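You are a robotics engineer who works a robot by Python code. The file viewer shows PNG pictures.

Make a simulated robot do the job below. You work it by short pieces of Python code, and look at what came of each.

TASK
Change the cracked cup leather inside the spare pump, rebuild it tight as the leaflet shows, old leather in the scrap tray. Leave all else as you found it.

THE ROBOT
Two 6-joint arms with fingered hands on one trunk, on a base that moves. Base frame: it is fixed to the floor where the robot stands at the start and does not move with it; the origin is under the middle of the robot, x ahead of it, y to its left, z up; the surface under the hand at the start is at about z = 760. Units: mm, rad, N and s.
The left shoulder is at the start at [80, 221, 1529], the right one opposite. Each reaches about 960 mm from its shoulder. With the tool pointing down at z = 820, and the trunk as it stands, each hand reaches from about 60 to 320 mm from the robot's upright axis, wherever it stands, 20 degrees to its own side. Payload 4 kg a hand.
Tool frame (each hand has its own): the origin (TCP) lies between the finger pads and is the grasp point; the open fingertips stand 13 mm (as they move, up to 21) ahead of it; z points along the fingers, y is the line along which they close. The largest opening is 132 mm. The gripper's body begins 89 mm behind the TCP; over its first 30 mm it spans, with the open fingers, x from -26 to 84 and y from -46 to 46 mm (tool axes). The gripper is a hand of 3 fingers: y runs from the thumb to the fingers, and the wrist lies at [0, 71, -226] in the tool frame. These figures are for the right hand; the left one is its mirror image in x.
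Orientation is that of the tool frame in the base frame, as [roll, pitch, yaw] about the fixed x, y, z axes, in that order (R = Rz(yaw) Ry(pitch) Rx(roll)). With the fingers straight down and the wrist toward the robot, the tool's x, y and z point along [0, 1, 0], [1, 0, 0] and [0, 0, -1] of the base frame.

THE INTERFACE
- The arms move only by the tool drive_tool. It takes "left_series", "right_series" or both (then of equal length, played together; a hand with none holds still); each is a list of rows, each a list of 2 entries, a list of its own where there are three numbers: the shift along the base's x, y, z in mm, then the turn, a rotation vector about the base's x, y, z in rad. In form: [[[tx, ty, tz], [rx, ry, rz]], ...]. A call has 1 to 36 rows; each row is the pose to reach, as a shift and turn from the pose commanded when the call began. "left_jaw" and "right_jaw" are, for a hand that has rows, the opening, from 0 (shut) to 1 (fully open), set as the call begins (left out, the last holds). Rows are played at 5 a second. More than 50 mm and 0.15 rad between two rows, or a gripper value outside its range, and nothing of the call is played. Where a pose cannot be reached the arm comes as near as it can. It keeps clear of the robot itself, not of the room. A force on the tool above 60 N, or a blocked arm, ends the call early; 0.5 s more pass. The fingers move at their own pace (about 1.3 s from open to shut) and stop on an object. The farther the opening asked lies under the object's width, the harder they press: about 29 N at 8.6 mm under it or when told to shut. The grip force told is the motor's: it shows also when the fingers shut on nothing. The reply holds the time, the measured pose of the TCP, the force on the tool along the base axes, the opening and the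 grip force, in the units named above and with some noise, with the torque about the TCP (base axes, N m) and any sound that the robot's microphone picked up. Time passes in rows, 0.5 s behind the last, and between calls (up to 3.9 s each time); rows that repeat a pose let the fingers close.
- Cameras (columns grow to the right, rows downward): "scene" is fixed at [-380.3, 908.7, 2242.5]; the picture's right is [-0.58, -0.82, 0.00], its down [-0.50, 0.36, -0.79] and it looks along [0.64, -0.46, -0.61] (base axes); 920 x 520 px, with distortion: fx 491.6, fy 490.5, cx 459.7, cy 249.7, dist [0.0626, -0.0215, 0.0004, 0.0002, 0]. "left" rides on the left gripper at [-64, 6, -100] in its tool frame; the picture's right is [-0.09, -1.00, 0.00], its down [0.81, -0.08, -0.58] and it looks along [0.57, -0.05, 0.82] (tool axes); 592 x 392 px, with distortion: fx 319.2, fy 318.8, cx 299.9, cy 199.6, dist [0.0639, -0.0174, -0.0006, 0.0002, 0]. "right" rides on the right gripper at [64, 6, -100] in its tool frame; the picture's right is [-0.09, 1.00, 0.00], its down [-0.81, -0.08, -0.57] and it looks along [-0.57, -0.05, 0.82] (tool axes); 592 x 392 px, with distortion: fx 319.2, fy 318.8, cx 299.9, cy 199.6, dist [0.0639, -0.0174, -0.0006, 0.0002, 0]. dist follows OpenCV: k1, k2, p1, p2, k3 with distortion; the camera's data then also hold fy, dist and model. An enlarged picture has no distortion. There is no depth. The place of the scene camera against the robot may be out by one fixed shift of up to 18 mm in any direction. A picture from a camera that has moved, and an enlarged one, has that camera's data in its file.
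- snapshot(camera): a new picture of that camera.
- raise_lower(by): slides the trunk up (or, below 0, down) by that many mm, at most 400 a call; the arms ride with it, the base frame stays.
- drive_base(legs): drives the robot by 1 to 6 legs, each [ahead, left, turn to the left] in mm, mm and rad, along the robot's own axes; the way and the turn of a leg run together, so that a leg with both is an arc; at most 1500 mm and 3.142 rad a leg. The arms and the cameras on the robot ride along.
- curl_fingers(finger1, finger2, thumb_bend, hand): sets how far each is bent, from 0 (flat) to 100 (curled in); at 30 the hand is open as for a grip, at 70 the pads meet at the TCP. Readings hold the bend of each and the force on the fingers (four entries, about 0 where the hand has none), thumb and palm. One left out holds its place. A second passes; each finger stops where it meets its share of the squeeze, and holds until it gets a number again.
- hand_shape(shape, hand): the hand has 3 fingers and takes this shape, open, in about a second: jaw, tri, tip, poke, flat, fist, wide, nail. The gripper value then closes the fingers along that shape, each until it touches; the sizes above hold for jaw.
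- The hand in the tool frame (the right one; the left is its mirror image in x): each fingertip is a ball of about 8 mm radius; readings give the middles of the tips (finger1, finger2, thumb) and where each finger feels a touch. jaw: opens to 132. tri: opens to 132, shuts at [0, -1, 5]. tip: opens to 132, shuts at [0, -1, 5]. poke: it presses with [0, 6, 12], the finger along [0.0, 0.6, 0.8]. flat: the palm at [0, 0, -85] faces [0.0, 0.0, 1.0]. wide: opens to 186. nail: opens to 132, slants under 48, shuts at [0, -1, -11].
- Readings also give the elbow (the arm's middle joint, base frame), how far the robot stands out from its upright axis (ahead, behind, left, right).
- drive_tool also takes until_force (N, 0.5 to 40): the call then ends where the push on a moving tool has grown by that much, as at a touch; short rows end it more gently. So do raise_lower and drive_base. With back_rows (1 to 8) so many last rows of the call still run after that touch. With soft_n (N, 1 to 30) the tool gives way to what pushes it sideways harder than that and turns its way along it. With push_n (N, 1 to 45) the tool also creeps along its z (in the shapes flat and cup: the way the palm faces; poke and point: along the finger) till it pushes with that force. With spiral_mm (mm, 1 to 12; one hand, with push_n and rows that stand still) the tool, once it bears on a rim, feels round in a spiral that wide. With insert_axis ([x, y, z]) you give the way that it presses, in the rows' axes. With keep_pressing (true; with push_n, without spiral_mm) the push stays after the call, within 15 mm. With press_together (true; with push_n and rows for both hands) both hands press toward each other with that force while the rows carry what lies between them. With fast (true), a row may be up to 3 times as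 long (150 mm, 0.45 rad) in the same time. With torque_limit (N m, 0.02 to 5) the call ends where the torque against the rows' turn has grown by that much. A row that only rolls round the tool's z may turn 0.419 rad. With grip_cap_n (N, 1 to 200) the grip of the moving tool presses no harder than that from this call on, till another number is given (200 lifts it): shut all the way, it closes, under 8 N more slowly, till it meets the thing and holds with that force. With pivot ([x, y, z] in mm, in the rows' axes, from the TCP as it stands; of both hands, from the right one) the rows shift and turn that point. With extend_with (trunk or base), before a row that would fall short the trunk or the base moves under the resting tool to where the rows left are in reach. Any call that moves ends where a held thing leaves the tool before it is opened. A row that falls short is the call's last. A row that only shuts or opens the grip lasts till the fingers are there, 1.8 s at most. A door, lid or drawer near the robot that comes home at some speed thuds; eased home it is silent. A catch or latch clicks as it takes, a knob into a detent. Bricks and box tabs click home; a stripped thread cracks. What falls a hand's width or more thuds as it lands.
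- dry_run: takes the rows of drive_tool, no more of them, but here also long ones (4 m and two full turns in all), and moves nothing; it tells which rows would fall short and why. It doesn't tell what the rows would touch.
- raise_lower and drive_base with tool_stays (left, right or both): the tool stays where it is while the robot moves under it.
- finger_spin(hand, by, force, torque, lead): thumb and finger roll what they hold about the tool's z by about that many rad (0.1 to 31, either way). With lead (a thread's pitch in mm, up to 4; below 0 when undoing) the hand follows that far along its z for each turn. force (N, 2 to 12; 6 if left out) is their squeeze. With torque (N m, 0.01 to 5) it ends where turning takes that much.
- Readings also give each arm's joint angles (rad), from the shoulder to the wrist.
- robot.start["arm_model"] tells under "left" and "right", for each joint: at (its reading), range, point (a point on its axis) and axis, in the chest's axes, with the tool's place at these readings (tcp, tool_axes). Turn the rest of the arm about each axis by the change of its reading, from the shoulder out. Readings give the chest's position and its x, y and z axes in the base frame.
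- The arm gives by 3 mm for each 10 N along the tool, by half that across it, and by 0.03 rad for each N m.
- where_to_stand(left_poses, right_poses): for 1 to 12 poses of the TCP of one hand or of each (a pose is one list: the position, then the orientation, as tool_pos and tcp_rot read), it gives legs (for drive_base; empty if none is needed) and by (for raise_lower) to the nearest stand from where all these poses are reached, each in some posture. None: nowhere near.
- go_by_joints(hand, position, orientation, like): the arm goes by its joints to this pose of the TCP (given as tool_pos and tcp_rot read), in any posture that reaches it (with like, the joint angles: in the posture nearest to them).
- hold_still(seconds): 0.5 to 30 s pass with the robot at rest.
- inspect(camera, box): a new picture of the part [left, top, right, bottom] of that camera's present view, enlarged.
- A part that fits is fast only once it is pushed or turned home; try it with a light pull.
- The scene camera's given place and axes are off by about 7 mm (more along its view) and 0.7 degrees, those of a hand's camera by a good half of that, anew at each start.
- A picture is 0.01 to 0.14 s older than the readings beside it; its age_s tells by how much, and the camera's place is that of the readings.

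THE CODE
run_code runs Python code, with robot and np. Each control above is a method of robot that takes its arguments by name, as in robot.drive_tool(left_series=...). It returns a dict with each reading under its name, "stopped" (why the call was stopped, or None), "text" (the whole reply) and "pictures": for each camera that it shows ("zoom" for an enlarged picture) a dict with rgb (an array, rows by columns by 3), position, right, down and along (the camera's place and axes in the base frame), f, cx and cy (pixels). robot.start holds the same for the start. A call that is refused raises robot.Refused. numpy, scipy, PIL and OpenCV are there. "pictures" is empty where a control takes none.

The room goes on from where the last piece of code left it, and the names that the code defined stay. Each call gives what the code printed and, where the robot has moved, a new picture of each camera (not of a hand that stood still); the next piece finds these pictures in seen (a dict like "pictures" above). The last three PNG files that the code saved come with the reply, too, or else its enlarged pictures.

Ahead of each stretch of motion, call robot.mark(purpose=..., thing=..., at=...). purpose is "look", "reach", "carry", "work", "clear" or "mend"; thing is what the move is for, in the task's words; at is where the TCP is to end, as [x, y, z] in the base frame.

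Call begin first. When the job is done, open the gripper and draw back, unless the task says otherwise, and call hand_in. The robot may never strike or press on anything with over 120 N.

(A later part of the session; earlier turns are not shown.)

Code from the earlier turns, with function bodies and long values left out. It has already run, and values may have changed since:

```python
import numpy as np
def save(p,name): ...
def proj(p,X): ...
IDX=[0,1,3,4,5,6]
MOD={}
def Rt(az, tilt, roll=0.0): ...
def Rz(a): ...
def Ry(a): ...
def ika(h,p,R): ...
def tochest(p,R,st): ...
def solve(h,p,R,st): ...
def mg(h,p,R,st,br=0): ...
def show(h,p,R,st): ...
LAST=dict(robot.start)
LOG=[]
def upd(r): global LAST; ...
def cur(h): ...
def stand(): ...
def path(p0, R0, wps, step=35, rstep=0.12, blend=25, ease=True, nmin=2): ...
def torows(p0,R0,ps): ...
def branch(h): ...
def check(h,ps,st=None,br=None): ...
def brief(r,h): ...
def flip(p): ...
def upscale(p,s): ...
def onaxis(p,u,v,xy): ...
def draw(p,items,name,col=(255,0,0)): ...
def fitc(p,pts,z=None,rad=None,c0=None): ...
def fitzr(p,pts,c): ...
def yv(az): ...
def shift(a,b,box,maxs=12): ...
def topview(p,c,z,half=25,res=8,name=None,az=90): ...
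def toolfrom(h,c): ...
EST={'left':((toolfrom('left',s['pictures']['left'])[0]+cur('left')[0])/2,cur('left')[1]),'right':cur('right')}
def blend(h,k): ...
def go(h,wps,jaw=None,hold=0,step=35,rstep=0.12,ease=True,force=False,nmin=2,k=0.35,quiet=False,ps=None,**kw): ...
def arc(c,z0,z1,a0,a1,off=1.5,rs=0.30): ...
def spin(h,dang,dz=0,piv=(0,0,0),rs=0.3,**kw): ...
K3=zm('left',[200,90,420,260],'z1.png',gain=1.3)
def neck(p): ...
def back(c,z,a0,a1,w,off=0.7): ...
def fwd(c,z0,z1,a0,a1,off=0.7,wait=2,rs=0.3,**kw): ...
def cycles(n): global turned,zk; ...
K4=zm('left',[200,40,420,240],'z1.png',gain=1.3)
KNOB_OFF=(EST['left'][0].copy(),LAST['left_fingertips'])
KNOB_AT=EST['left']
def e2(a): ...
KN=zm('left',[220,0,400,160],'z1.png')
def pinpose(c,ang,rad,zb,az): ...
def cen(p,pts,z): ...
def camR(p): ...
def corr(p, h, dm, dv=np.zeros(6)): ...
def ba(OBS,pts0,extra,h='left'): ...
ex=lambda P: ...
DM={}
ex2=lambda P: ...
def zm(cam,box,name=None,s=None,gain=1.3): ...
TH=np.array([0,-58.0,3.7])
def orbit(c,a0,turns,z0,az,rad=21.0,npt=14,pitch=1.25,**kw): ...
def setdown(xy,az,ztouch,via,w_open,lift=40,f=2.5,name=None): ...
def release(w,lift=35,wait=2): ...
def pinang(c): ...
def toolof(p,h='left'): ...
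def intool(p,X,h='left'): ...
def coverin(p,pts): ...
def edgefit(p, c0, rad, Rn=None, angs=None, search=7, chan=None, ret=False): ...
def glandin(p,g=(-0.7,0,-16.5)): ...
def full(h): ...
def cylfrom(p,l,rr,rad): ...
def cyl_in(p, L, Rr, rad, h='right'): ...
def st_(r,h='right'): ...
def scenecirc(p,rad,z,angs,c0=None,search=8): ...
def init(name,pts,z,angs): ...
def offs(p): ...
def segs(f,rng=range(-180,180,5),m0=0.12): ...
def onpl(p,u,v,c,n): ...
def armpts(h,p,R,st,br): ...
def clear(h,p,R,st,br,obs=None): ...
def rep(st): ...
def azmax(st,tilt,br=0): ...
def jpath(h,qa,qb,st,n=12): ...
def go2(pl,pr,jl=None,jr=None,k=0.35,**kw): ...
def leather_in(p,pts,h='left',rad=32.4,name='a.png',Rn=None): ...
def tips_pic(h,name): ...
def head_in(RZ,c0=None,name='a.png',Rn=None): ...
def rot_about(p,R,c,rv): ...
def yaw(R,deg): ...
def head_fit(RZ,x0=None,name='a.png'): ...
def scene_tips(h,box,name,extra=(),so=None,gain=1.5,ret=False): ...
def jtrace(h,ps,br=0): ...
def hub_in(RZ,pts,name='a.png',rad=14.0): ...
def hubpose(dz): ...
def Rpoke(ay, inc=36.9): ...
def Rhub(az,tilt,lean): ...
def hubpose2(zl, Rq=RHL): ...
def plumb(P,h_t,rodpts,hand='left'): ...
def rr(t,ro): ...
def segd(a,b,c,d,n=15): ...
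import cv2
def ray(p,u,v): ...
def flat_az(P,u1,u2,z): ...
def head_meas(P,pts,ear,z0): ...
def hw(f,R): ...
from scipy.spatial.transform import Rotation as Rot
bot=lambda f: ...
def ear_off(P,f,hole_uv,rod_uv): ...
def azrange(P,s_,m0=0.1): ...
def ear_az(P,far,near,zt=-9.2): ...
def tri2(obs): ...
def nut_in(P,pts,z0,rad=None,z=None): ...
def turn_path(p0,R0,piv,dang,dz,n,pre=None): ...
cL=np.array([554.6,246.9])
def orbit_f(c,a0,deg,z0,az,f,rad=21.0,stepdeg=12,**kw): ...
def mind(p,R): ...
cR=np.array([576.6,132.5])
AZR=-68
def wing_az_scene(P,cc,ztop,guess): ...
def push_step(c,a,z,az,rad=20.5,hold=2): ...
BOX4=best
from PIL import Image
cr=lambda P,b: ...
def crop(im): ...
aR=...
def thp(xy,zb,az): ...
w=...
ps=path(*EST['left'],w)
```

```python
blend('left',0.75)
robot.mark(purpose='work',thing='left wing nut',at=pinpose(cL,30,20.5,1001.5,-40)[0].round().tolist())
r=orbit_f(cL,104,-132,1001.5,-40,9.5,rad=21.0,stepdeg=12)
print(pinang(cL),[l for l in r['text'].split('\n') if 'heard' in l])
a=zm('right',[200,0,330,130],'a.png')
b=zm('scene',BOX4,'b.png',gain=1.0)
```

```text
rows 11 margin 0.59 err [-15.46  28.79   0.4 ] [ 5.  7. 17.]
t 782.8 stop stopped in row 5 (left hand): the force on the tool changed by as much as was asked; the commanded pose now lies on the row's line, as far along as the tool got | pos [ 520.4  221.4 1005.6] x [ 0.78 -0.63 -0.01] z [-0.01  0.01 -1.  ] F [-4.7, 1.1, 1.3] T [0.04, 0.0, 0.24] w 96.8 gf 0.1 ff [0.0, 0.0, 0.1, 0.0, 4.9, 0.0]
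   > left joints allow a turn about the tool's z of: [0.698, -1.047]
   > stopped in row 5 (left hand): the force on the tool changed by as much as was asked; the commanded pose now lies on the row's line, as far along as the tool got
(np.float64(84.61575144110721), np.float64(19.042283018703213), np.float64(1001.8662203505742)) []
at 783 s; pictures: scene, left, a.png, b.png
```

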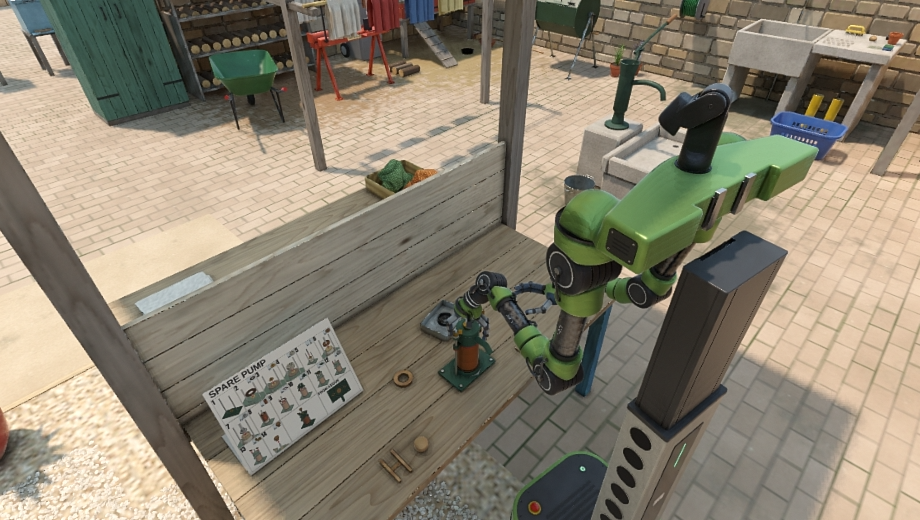

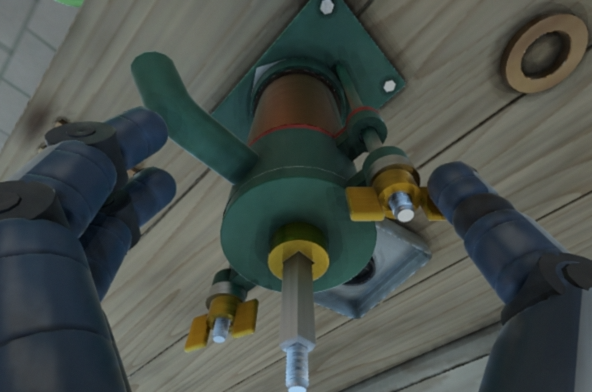

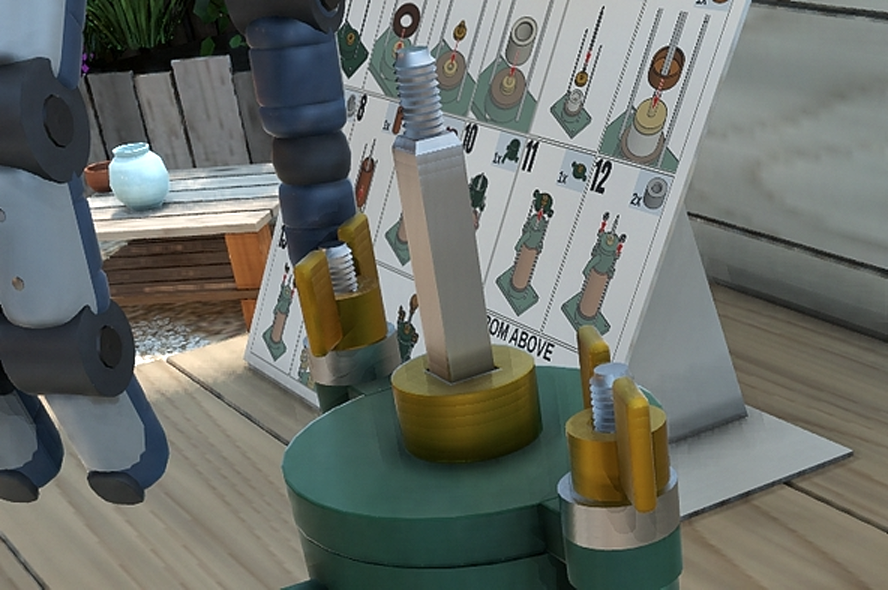

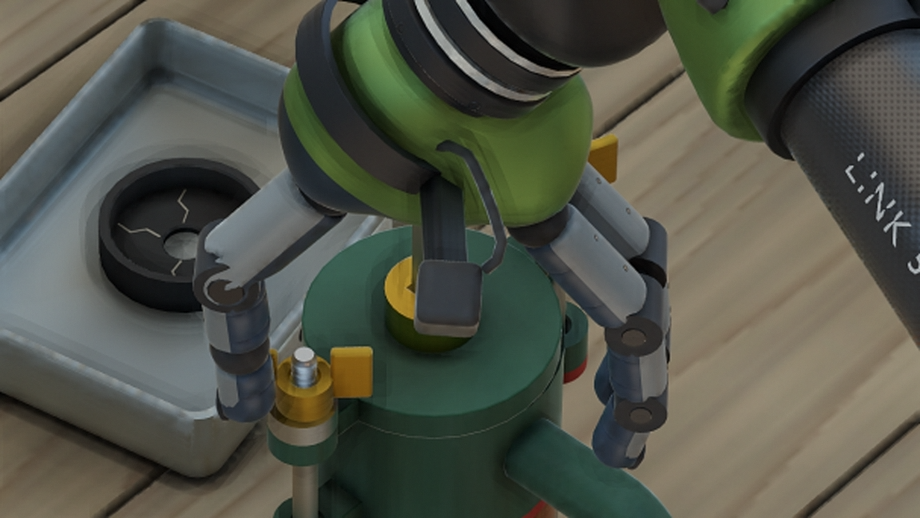

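```python
ZL=zm('right',[236,25,276,75],'a.png',s=2)
ZR=zm('right',[282,50,330,110],'b.png',s=2)
print(ZL['rgb'].shape,ZR['rgb'].shape,ZL['f'],ZR['f'],ZL['position'])
print(proj(ZL,np.r_[cL,1006.5]),proj(ZR,np.r_[cR,1006.5]))
```

```text
(786, 1184, 3) (786, 1184, 3) 5175.8 4278.8 [ 484.79 -109.45 1098.35]
[[301.6  510.47]] [[501.11 467.92]]
at 783 s; pictures: a.png, b.png
```

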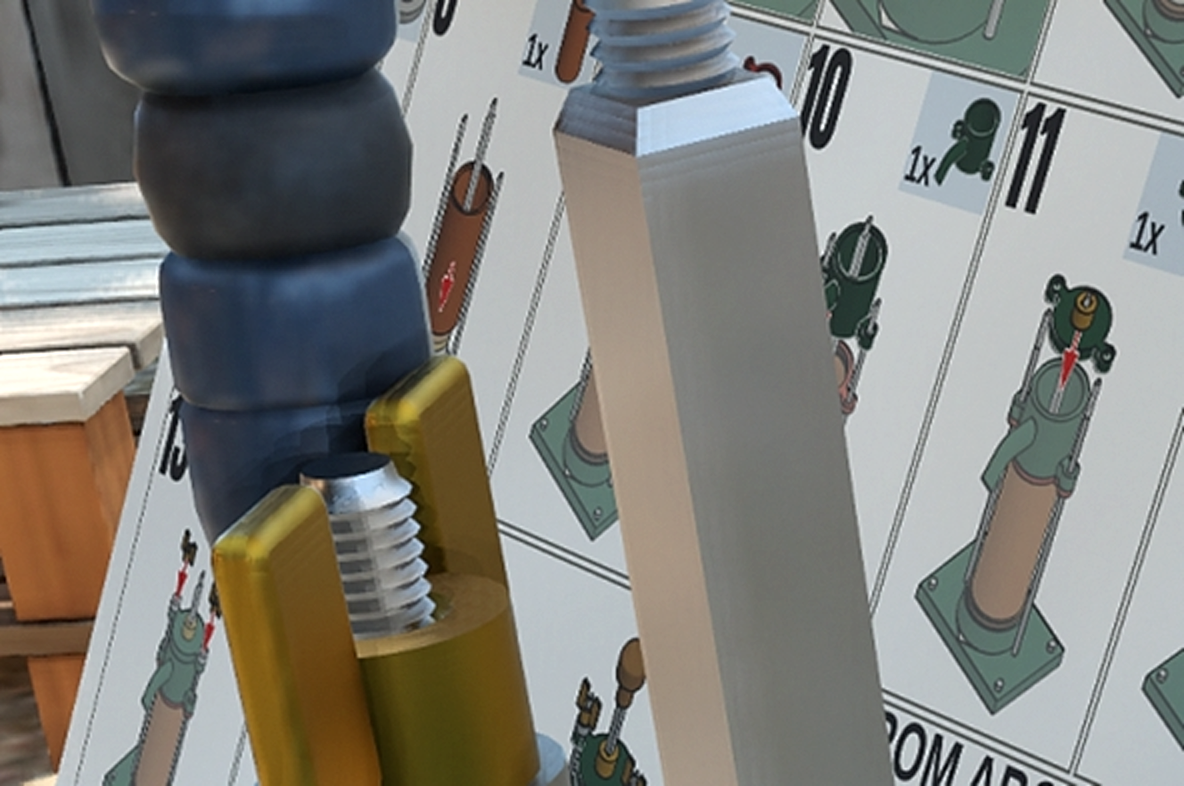

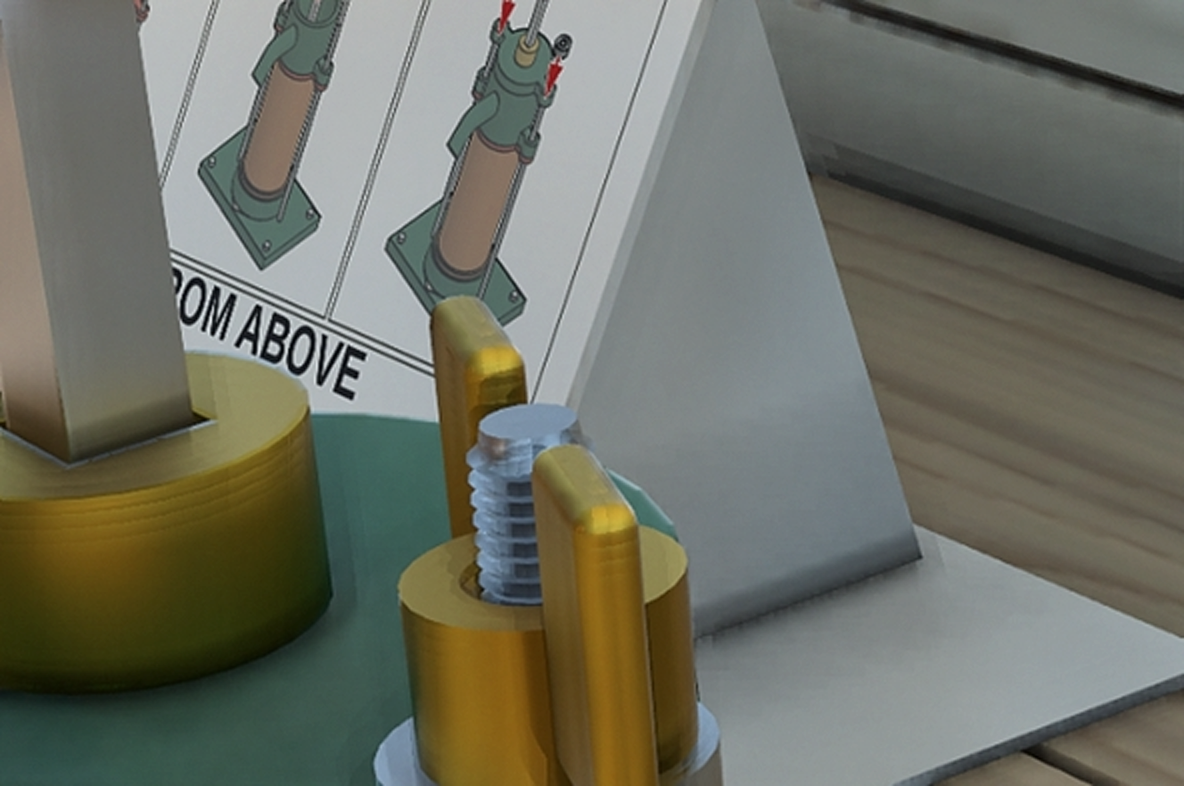

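```python
from scipy.optimize import least_squares
def hubdepth(p,top,pts,c,rad=None):
    o=np.array(p['position']); d=np.array(ray(p,*top)) if False else None
    v=np.array(p['along'])+np.array(p['right'])*(top[0]-p['cx'])/p['f']+np.array(p['down'])*(top[1]-p['cy'])/p['f']; v/=np.linalg.norm(v)
    T=o+v*np.linalg.norm(np.r_[c,1006.5]-o)
    def circ(x):
        a=np.linspace(0,2*np.pi,1440); rr=rad or x[1]
        return proj(p,np.c_[T[0]+rr*np.cos(a),T[1]+rr*np.sin(a),np.full_like(a,T[2]-x[0])])
    def res(x):
        q=circ(x); return [np.linalg.norm(q-np.array(t),axis=1).min() for t in pts]
    best=min((least_squares(res,[d0,8.5],diff_step=1e-3) for d0 in (9,10,11,12)),key=lambda s:s.cost)
    return best.x,np.round(best.fun,1),circ(best.x)
ptsL=[(360,657),(400,653),(440,644),(480,628),(505,610),(510,597),(495,581),(460,573)]
ptsR=[(399,592),(410,611),(450,625),(500,629),(535,628),(650,604),(680,583),(689,562),(675,541),(410,566),(445,542)]
for p,top,pts,c,n in ((ZL,(344,466),ptsL,cL,'a.png'),(ZR,(529,423),ptsR,cR,'b.png')):
    x,f,q=hubdepth(p,top,pts,c); print(x,f)
    im=p['rgb'].copy()
    for u in q[::12]: cv2.circle(im,(int(round(u[0])),int(round(u[1]))),1,(255,0,0),-1)
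    cv2.circle(im,top,2,(255,0,0),-1)
    Image.fromarray(cv2.resize(im[330:740,180:800],None,fx=2,fy=2)).save(n)
```

```text
[9.39 9.19] [1.2 0.7 1.3 0.5 0.2 0.7 0.5 0.7]
[9.25 8.99] [1.7 1.6 0.2 2.  2.3 1.3 1.6 1.6 0.4 2.2 0.3]
at 783 s; pictures: a.png, b.png
```

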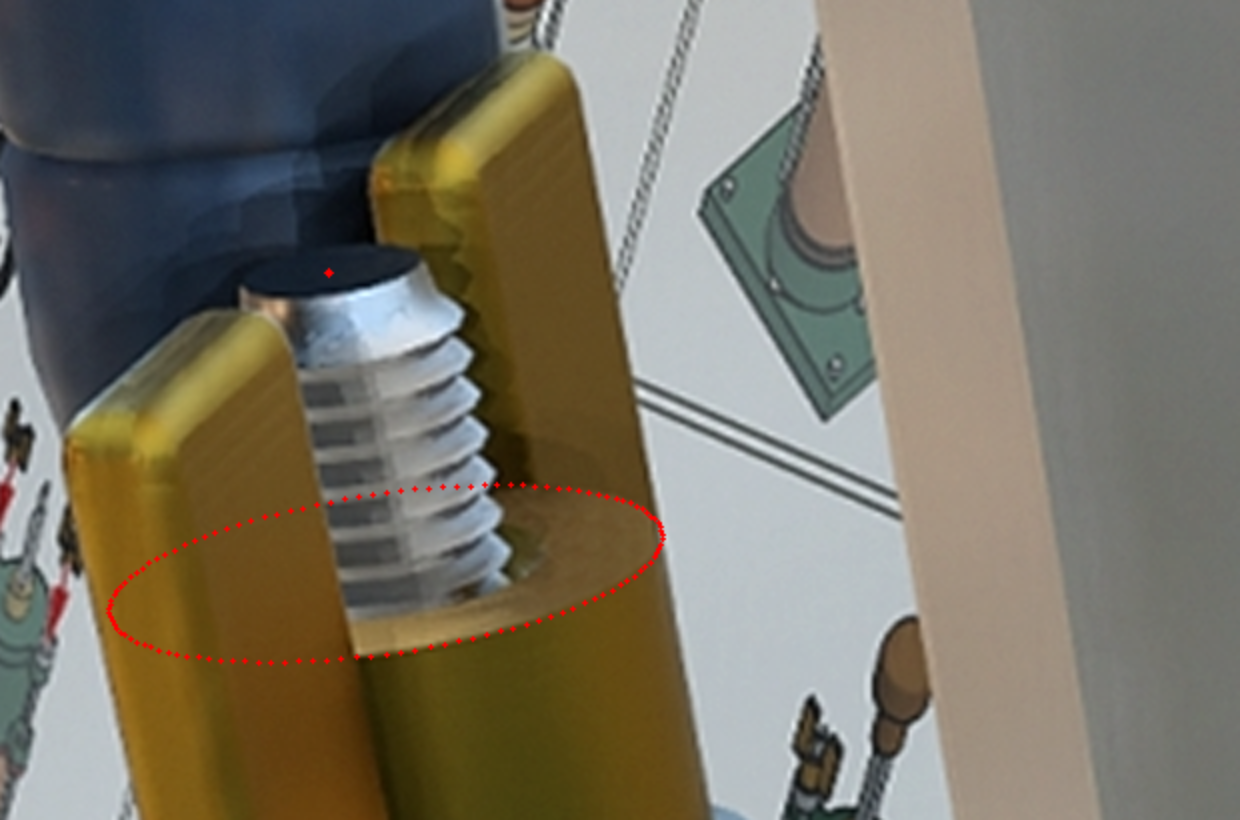

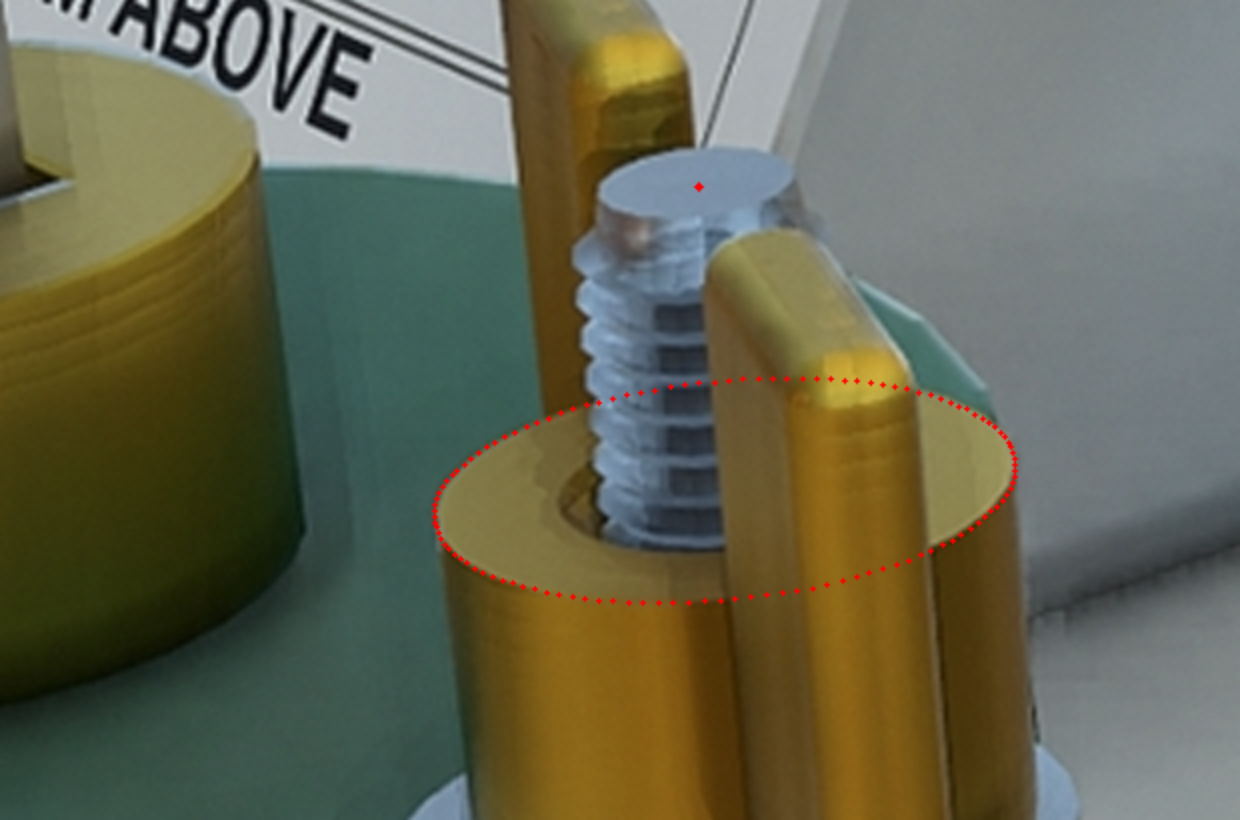

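```python
st=stand(); print(st,branch('left'),LAST['left_joint angles'],LAST['trunk travel left (down, up)'])
azs=np.arange(-180,181,5)
def rng(h,st,br,c=(564.5,189),z=1072,th=0.05):
    m=np.array([mg(h,np.r_[c,z],Rt(a,0),st,br) for a in azs]); ok=m>th
    out=[];s=None
    for a,o in zip(list(azs)+[999],list(ok)+[False]):
        if o and s is None: s=a
        if not o and s is not None: out.append((int(s),int(last))); s=None
        last=a
    return out
for br in (0,1):
    print(br,rng('left',st,br))
print([ (j['range']) for j in (robot.start['arm_model']['left']['joints'] if 'joints' in robot.start['arm_model']['left'] else [])])
```

```text
(44.8, -2.6, np.float64(0.001599998634668764), 1577.4) 0 [-0.145, -0.061, 0.0, 1.831, -0.597, -1.401, -2.121] [-831.0, 9.0]
0 [(-180, -105), (-80, -5), (175, 180)]
1 [(-180, -120), (-65, -5), (175, 180)]
[]
at 783 s; pictures: none, as the robot has not moved
```

```python
print(MOD['left']['rng'],IDX)
for a in range(-130,31,10):
    s=solve('left',np.r_[564.5,189,1072],Rt(a,0),st); print(a,np.round(s[0],2) if s else None)
best=[]
for x in (-60,0,44):
  for y in (-200,-100,0,100,200):
    for z in (1430,1500,1577):
      for hd in (-0.3,0,0.3):
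        rr=rng('left',(x,y,hd,z),0)
        for a,b in rr:
            if a<=-40<=b or a<=-70<=b: best.append((b-a,a,b,x,y,z,hd))
best.sort(reverse=True); print(best[:15]); print([b for b in best if b[3]==44 and b[4]==0 and b[6]==0]); print([b for b in best if b[4]==0 and b[6]==0])
```

```text
[[-1.87  1.87]
 [-1.15  2.16]
 [ 0.    0.  ]
 [ 0.03  2.57]
 [-2.86  2.86]
 [-2.01  2.01]
 [-3.    3.  ]] [0, 1, 3, 4, 5, 6]
-130 [ 0.05  0.05  0.    1.89  0.46 -1.41  2.45]
-120 [ 0.02  0.03  0.    1.92  0.35 -1.34  2.62]
-110 [-0.01  0.02  0.    1.93  0.23 -1.29  2.81]
-100 [-0.04  0.01  0.    1.94  0.09 -1.26  3.01]
-90 [-0.07  0.01  0.    1.94 -0.05 -1.26 -3.07]
-80 [-0.11  0.02  0.    1.94 -0.19 -1.28 -2.87]
-70 [-0.14  0.03  0.    1.92 -0.32 -1.32 -2.68]
-60 [-0.16  0.05  0.    1.9  -0.43 -1.39 -2.5 ]
-50 [-0.18  0.07  0.    1.88 -0.52 -1.47 -2.34]
-40 [-0.2   0.1   0.    1.84 -0.6  -1.56 -2.18]
-30 [-0.21  0.13  0.    1.81 -0.66 -1.66 -2.04]
-20 [-0.22  0.16  0.    1.77 -0.71 -1.76 -1.9 ]
-10 [-0.22  0.19  0.    1.73 -0.74 -1.86 -1.77]
0 [-0.22  0.22  0.    1.68 -0.75 -1.96 -1.63]
10 [-0.21  0.25  0.    1.64 -0.74 -2.06 -1.5 ]
20 [-0.2   0.28  0.    1.6  -0.72 -2.16 -1.35]
30 [-0.18  0.31  0.    1.56 -0.68 -2.25 -1.2 ]
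[(115, -100, 15, 0, 200, 1577, 0.3), (110, -85, 25, -60, 0, 1577, 0.3), (105, -65, 40, 0, -200, 1577, 0.3), (105, -75, 30, -60, -100, 1577, 0.3), (105, -100, 5, -60, 200, 1577, 0), (100, -60, 40, -60, -200, 1577, 0), (100, -65, 35, -60, -200, 1500, 0.3), (100, -95, 5, 0, 100, 1577, 0.3), (100, -105, -5, 44, 200, 1577, 0.3), (95, -85, 10, 0, 0, 1577, 0.3), (95, -90, 5, -60, 100, 1577, 0), (95, -90, 5, -60, 100, 1500, 0.3), (95, -100, -5, -60, 200, 1430, 0.3), (90, -55, 35, -60, -200, 1577, -0.3), (90, -60, 30, 44, -200, 1577, 0.3)]
[(75, -80, -5, 44, 0, 1577, 0), (60, -80, -20, 44, 0, 1500, 0), (45, -80, -35, 44, 0, 1430, 0)]
[(90, -80, 10, -60, 0, 1577, 0), (80, -80, 0, 0, 0, 1577, 0), (75, -80, -5, 44, 0, 1577, 0), (75, -80, -5, -60, 0, 1500, 0), (65, -80, -15, 0, 0, 1500, 0), (60, -80, -20, 44, 0, 1500, 0), (60, -80, -20, -60, 0, 1430, 0), (50, -80, -30, 0, 0, 1430, 0), (45, -80, -35, 44, 0, 1430, 0)]
at 783 s; pictures: none, as the robot has not moved
```

```python
for n in ['K0','K1','K2','K3','K4','KN','N0']:
    v=globals()[n]
    if isinstance(v,dict): print(n,v['rgb'].shape,np.round(v['position'],1),np.round(v['along'],2),round(v['f']),v.get('isflip'))
    else: print(n,v)
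save(KN,'a.png'); save(K4,'b.png'); save(K3,'c.png')
```

```text
K0 (590, 888, 3) [ 509.1  229.1 1169.4] [ 0.47 -0.33 -0.82] 1256 None
K1 (590, 888, 3) [ 503.3  219.6 1170.6] [ 0.52 -0.26 -0.81] 1256 None
K2 (590, 888, 3) [ 541.5  252.5 1168.5] [ 0.19 -0.54 -0.82] 1111 None
K3 (590, 888, 3) [ 500.2  178.7 1169.3] [ 0.56  0.09 -0.82] 1111 None
K4 (590, 888, 3) [ 500.6  196.3 1202.3] [ 0.57 -0.07 -0.82] 950 None
KN (590, 888, 3) [329.  514.5 935.4] [ 0.55 -0.15 -0.82] 1204 None
N0 212.816971686921
at 783 s; pictures: a.png, b.png, c.png
```

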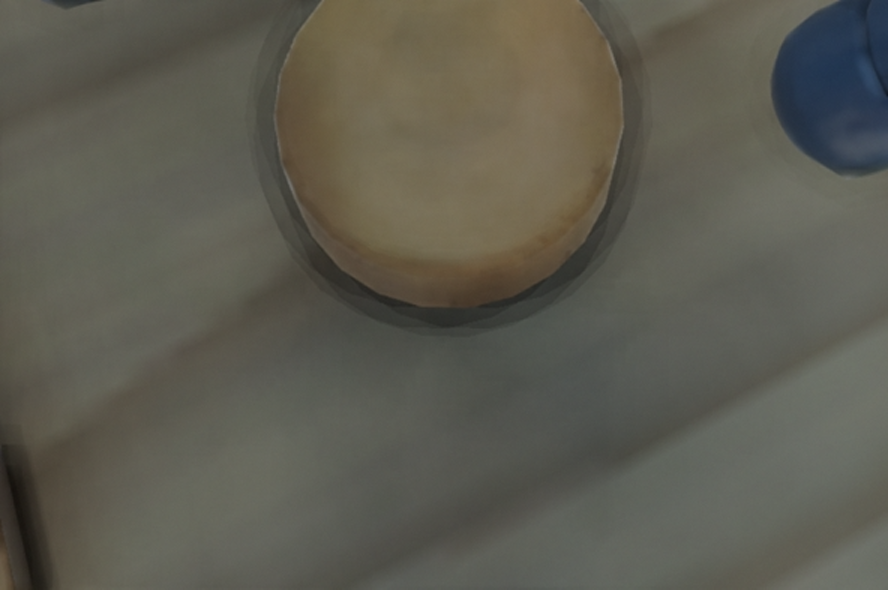

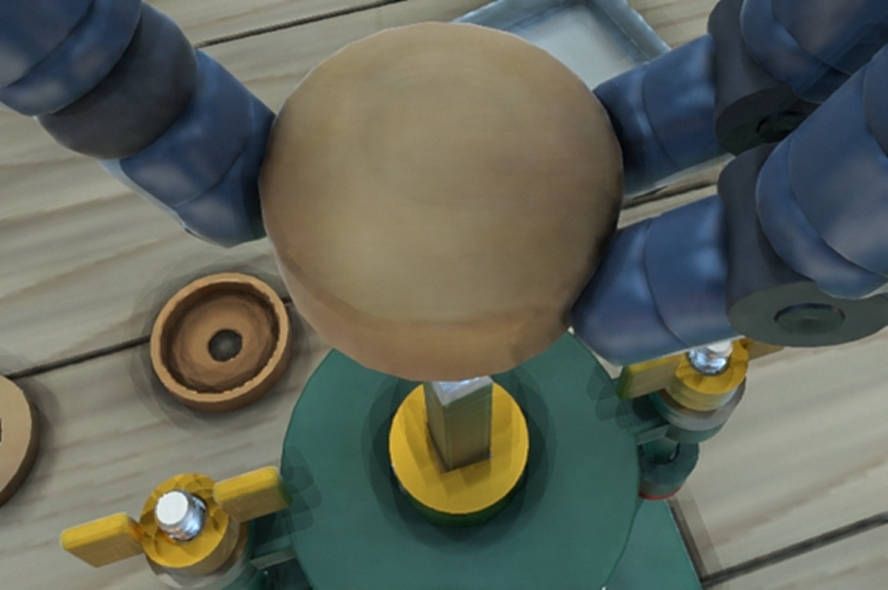

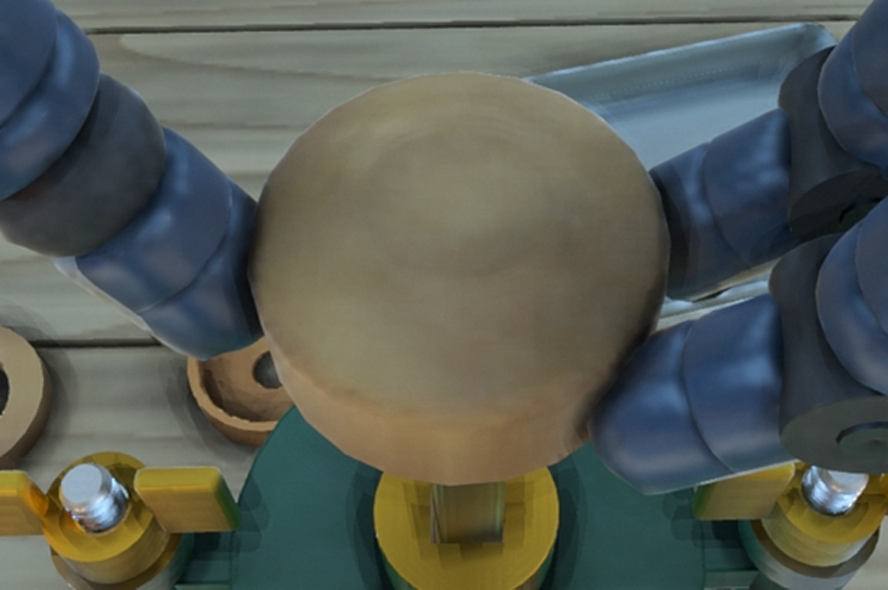

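```python
p0,R0=EST['left']
RK20=Rt(-20,0)
w=[(p0+[-10,9,8],Rt(-39,0),16),(p0+[-40,62,22],Rt(-35,0),40),(np.array([400,470,900.]),Rt(-21,0),45),(np.array([389.8,496,836.]),RK20,30)]
ps=path(p0,R0,w); print(check('left',ps).round(2)); print(np.array([p for p,R in ps]).round())
robot.mark(purpose='reach',thing='knob',at=[390,496,791])
r=go('left',None,ps=ps)
KA=zm('left',[205,130,385,320],'a.png')
print(KA['f'],KA['isflip'])
```

```text
[0.61 0.61 0.59 0.61 0.65 0.71 0.68 0.65 0.62 0.63 0.66 0.67]
[[ 516.  226. 1009.]
 [ 502.  244. 1017.]
 [ 485.  276. 1026.]
 [ 470.  308. 1011.]
 [ 456.  341.  989.]
 [ 442.  373.  966.]
 [ 428.  405.  944.]
 [ 414.  438.  922.]
 [ 400.  470.  900.]
 [ 396.  480.  874.]
 [ 392.  491.  849.]
 [ 390.  496.  836.]]
rows 12 margin 0.59 err [4.6 1.7 1. ] [ -6.  -6. -21.]
t 785.8 stop None | pos [394.4 497.7 837. ] x [ 0.93 -0.36  0.01] z [ 0.01 -0.01 -1.  ] F [0.3, 0.1, 0.6] T [-0.01, -0.01, -0.01] w 97.8 gf 0.1 ff [0.1, 0.0, 0.0, 0.1, 0.0, 0.1]
   > left joints allow a turn about the tool's z of: [0.175, -5.76]
994.3499999999999 True
at 786 s; pictures: scene, left, a.png
```

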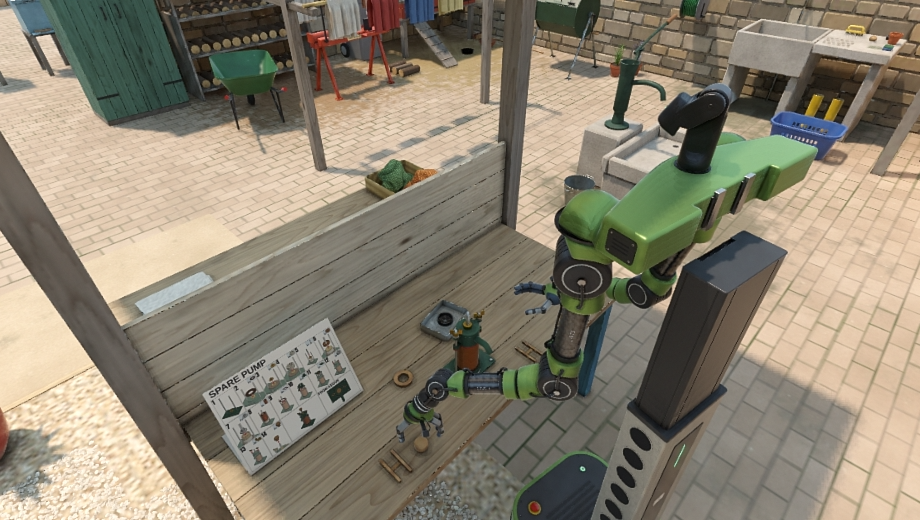

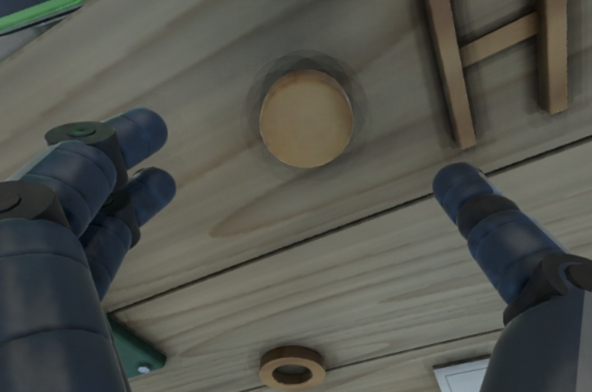

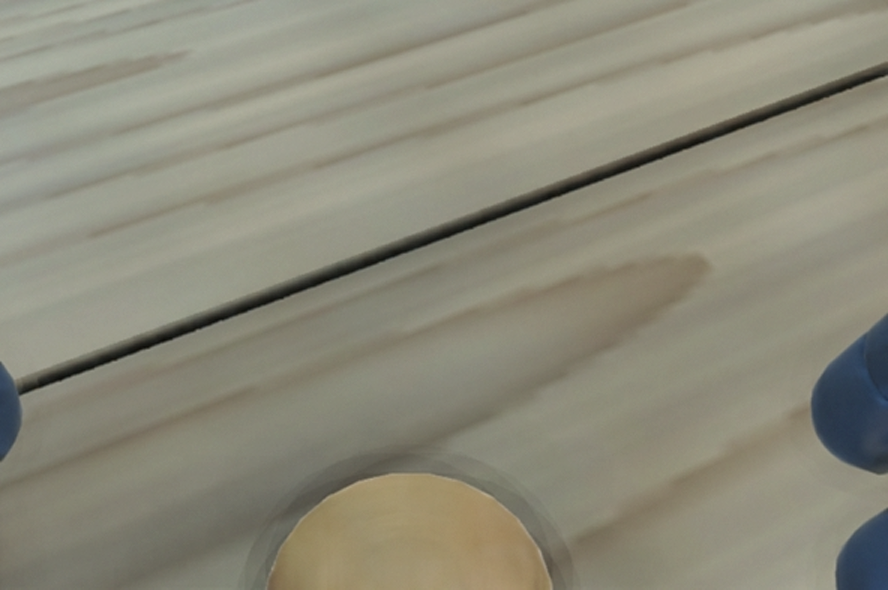

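```python
KA=zm('left',[245,55,370,180],'a.png')
def silh(p,thr=None):
    im=cv2.GaussianBlur(p['rgb'].astype(np.float32),(0,0),1.2); d=(im[...,0]-im[...,2])/(im.sum(2)+1)
    return d
d=silh(KA); print(d[295,444],d[20,20],d[560,100])
Image.fromarray(np.clip(d*1500,0,255).astype(np.uint8)).save('b.png')
print(DM['left'],toolof(KA),toolof(K4))
```

```text
0.097745255 0.06607917 0.033181455
[ 2.56  1.75 -0.08  0.    0.    0.  ] (array([393.19, 496.48, 838.79]), array([[ 0.93, -0.36,  0.01],
       [-0.36, -0.93, -0.01],
       [ 0.01,  0.  , -1.  ]])) (array([ 571.6 ,  185.71, 1110.6 ]), array([[-0.33,  0.14,  0.93],
       [ 0.13,  0.99, -0.11],
       [-0.94,  0.08, -0.34]]))
at 786 s; pictures: a.png, b.png
```

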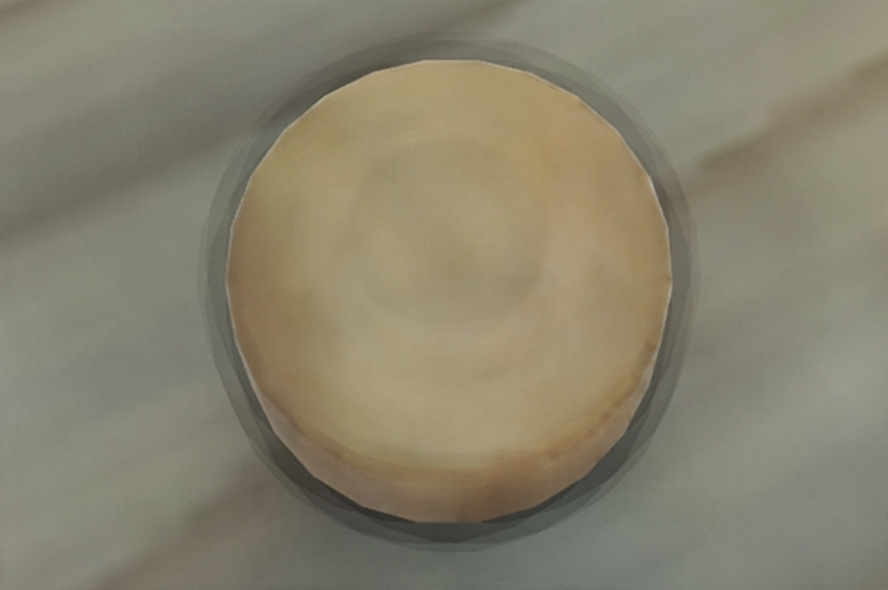

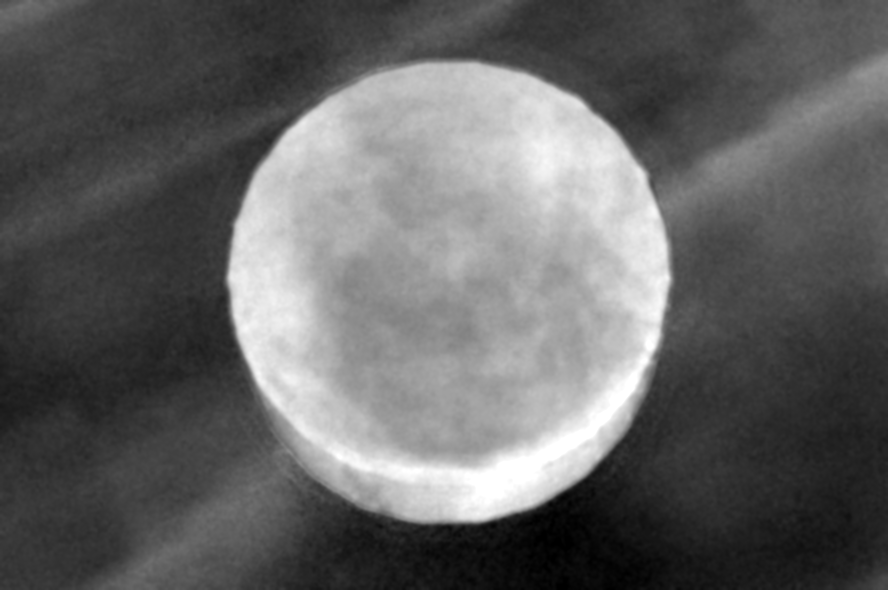

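```python
top=[(228,278),(234,224),(283,131),(324,97),(373,72),(425,60),(479,61),(533,73),(581,99),(620,133),(649,176),(667,226),(672,279)]
bot=[(278,440),(315,480),(363,508),(418,522),(478,521),(535,506),(585,475),(624,430)]
for z in (786,789,792):
    x,e=fitc(KA,top,z=z); y,e2_=fitc(KA,bot,rad=x[2],c0=775); print(z,x,e,y,e2_)
print(cur('left')[0])
```

```text
786 [394.34 497.2   23.17] 0.1 [393.32 497.76 773.68] 0.1
789 [393.11 497.49  22.71] 0.1 [392.11 498.04 776.92] 0.1
792 [391.87 497.79  22.25] 0.1 [390.9  498.33 780.17] 0.1
[394.4 497.7 837. ]
at 786 s; pictures: none, as the robot has not moved
```

```python
pc,Rc_=cur('left'); EST['left']=(np.array([393.8,497.1,837.7]),Rot.from_rotvec(0.8*Rot.from_matrix(Rc_@EST['left'][1].T).as_rotvec()).as_matrix()@EST['left'][1])
KG=np.array([392.2,496.6,790.6])
r=go('left',[(KG,RK20)],jaw=58/132,step=16,grip_cap_n=14)
KB=zm('left',[200,95,400,285],'a.png')
```

```text
rows 4 margin 0.65 err [ 0.6  1.4 -0.4] [ 4. -3. -9.]
t 787.2 stop None | pos [392.8 498.  790.2] x [ 0.94 -0.35  0.  ] z [ 0.  0. -1.] F [0.1, -0.5, 0.4] T [0.05, 0.02, -0.01] w 52.4 gf 0.0 ff [0.0, 0.0, 0.0, 0.0, 0.0, 0.0]
   > left joints allow a turn about the tool's z of: [0.175, -2.269]
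at 787 s; pictures: scene, left, a.png
```

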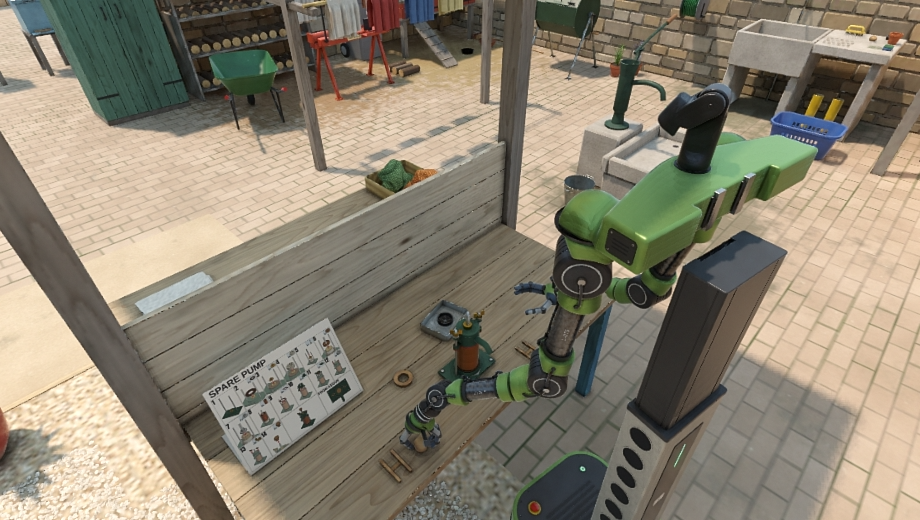

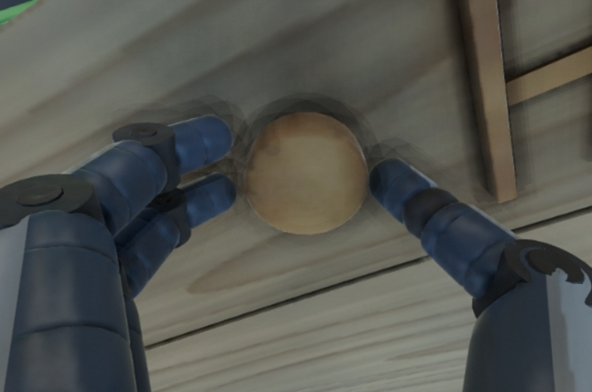

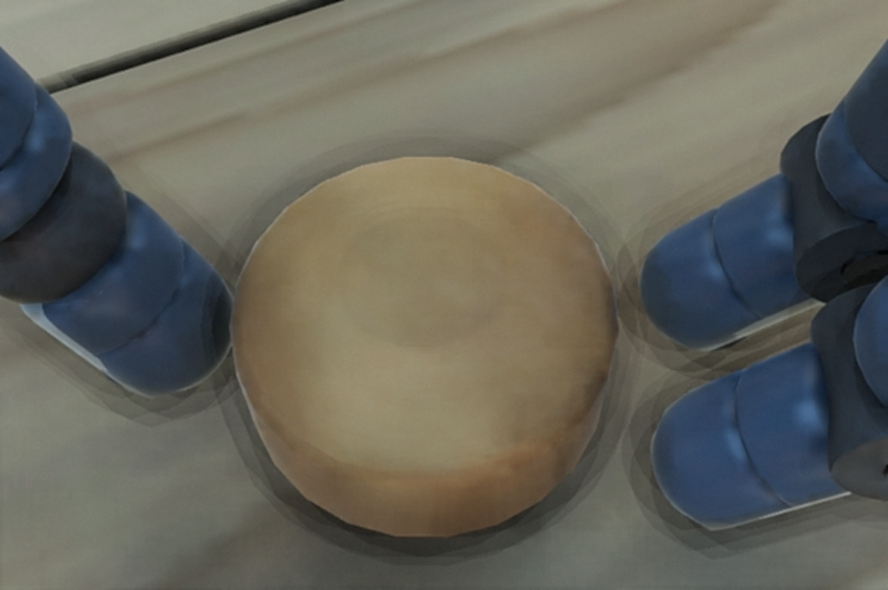

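```python
robot.mark(purpose='carry',thing='knob',at=[564,188,1075])
p0,R0=EST['left']; p1=p0+np.array([0.3,0.9,0])
RA0=Rt(0,0); cK=np.array([564.6,189.4])
HOV=np.r_[cK+1.8*yv(0)[:2],1094.]
ps=[(p1,R0)]*4+path(p1,R0,[(p1+[0,0,30],R0,20),(np.array([420,440,930.]),Rt(-16,0),45),(np.array([505,290,1095.]),Rt(-6,0),45),(HOV+[-6,14,8],Rt(-1,0),35),(HOV,RA0,14)])
print(check('left',ps).round(2),len(ps))
r=go('left',None,ps=ps,jaw=0,hold=1)
st_(r,'left')
KC=zm('left',[200,60,400,260],'a.png')
RC1=zm('right',[215,0,315,70],'b.png')
SC1=zm('scene',[452,300,482,330],'c.png')
```

```text
[ 0.65  0.65  0.65  0.65  0.7   0.72  0.74  0.77  0.81  0.77  0.62  0.47  0.33  0.2   0.12  0.06  0.02  0.   -0.  ] 19
margins [ 0.65  0.65  0.65  0.65  0.7   0.72  0.74  0.77  0.81  0.77  0.62  0.47  0.33  0.2   0.12  0.06  0.02  0.   -0.   -0.  ]
Traceback (most recent call last):
  File "code338", line 7, in <module>
    r=go('left',None,ps=ps,jaw=0,hold=1)
  File "code25", line 11, in go
    if m.min()<0.0 and not force: print('margins',m); raise RuntimeError('joint margin')
                                                      ^^^^^^^^^^^^^^^^^^^^^^^^^^^^^^^^^^
RuntimeError: joint margin
at 787 s; pictures: none, as the robot has not moved
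```

```python
AK=-8; RA0=Rt(AK,0)
HOV=np.r_[cK+1.8*yv(AK)[:2],1093.]
ps=[(p1,R0)]*4+path(p1,R0,[(p1+[0,0,30],R0,20),(np.array([420,440,930.]),Rt(-18,0),45),(np.array([505,290,1095.]),Rt(-12,0),45),(HOV+[-6,14,7],Rt(-9,0),35),(HOV,RA0,14)])
print(check('left',ps).round(2),len(ps))
r=go('left',None,ps=ps,jaw=0)
st_(r,'left')
KC=zm('left',[200,60,400,260],'a.png')
RC1=zm('right',[215,0,315,70],'b.png')
SC1=zm('scene',[452,300,482,330],'c.png')
```

```text
[0.65 0.65 0.65 0.65 0.7  0.72 0.72 0.74 0.77 0.76 0.66 0.52 0.39 0.26 0.19 0.14 0.1  0.08 0.08] 19
rows 19 margin 0.08 err [-2.65  1.08 -1.1 ] [-3.  3.  3.]
t 793.2 stop None | pos [ 561.7  188.7 1091.9] x [ 0.99 -0.14 -0.  ] z [-0. -0. -1.] F [-0.3, 0.7, -0.4] T [0.0, 0.0, 0.0] w 36.6 gf 14.4 ff [6.5, 6.1, 0.0, 0.0, 12.2, 0.1]
   > left joints allow a turn about the tool's z of: [1.222, 0.0]
   tips [[-12.8, 26.2, 4.9], [12.1, 24.8, 5.2], [0.0, -26.2, 3.8]] mean None
at 793 s; pictures: scene, left, a.png, b.png, c.png
```

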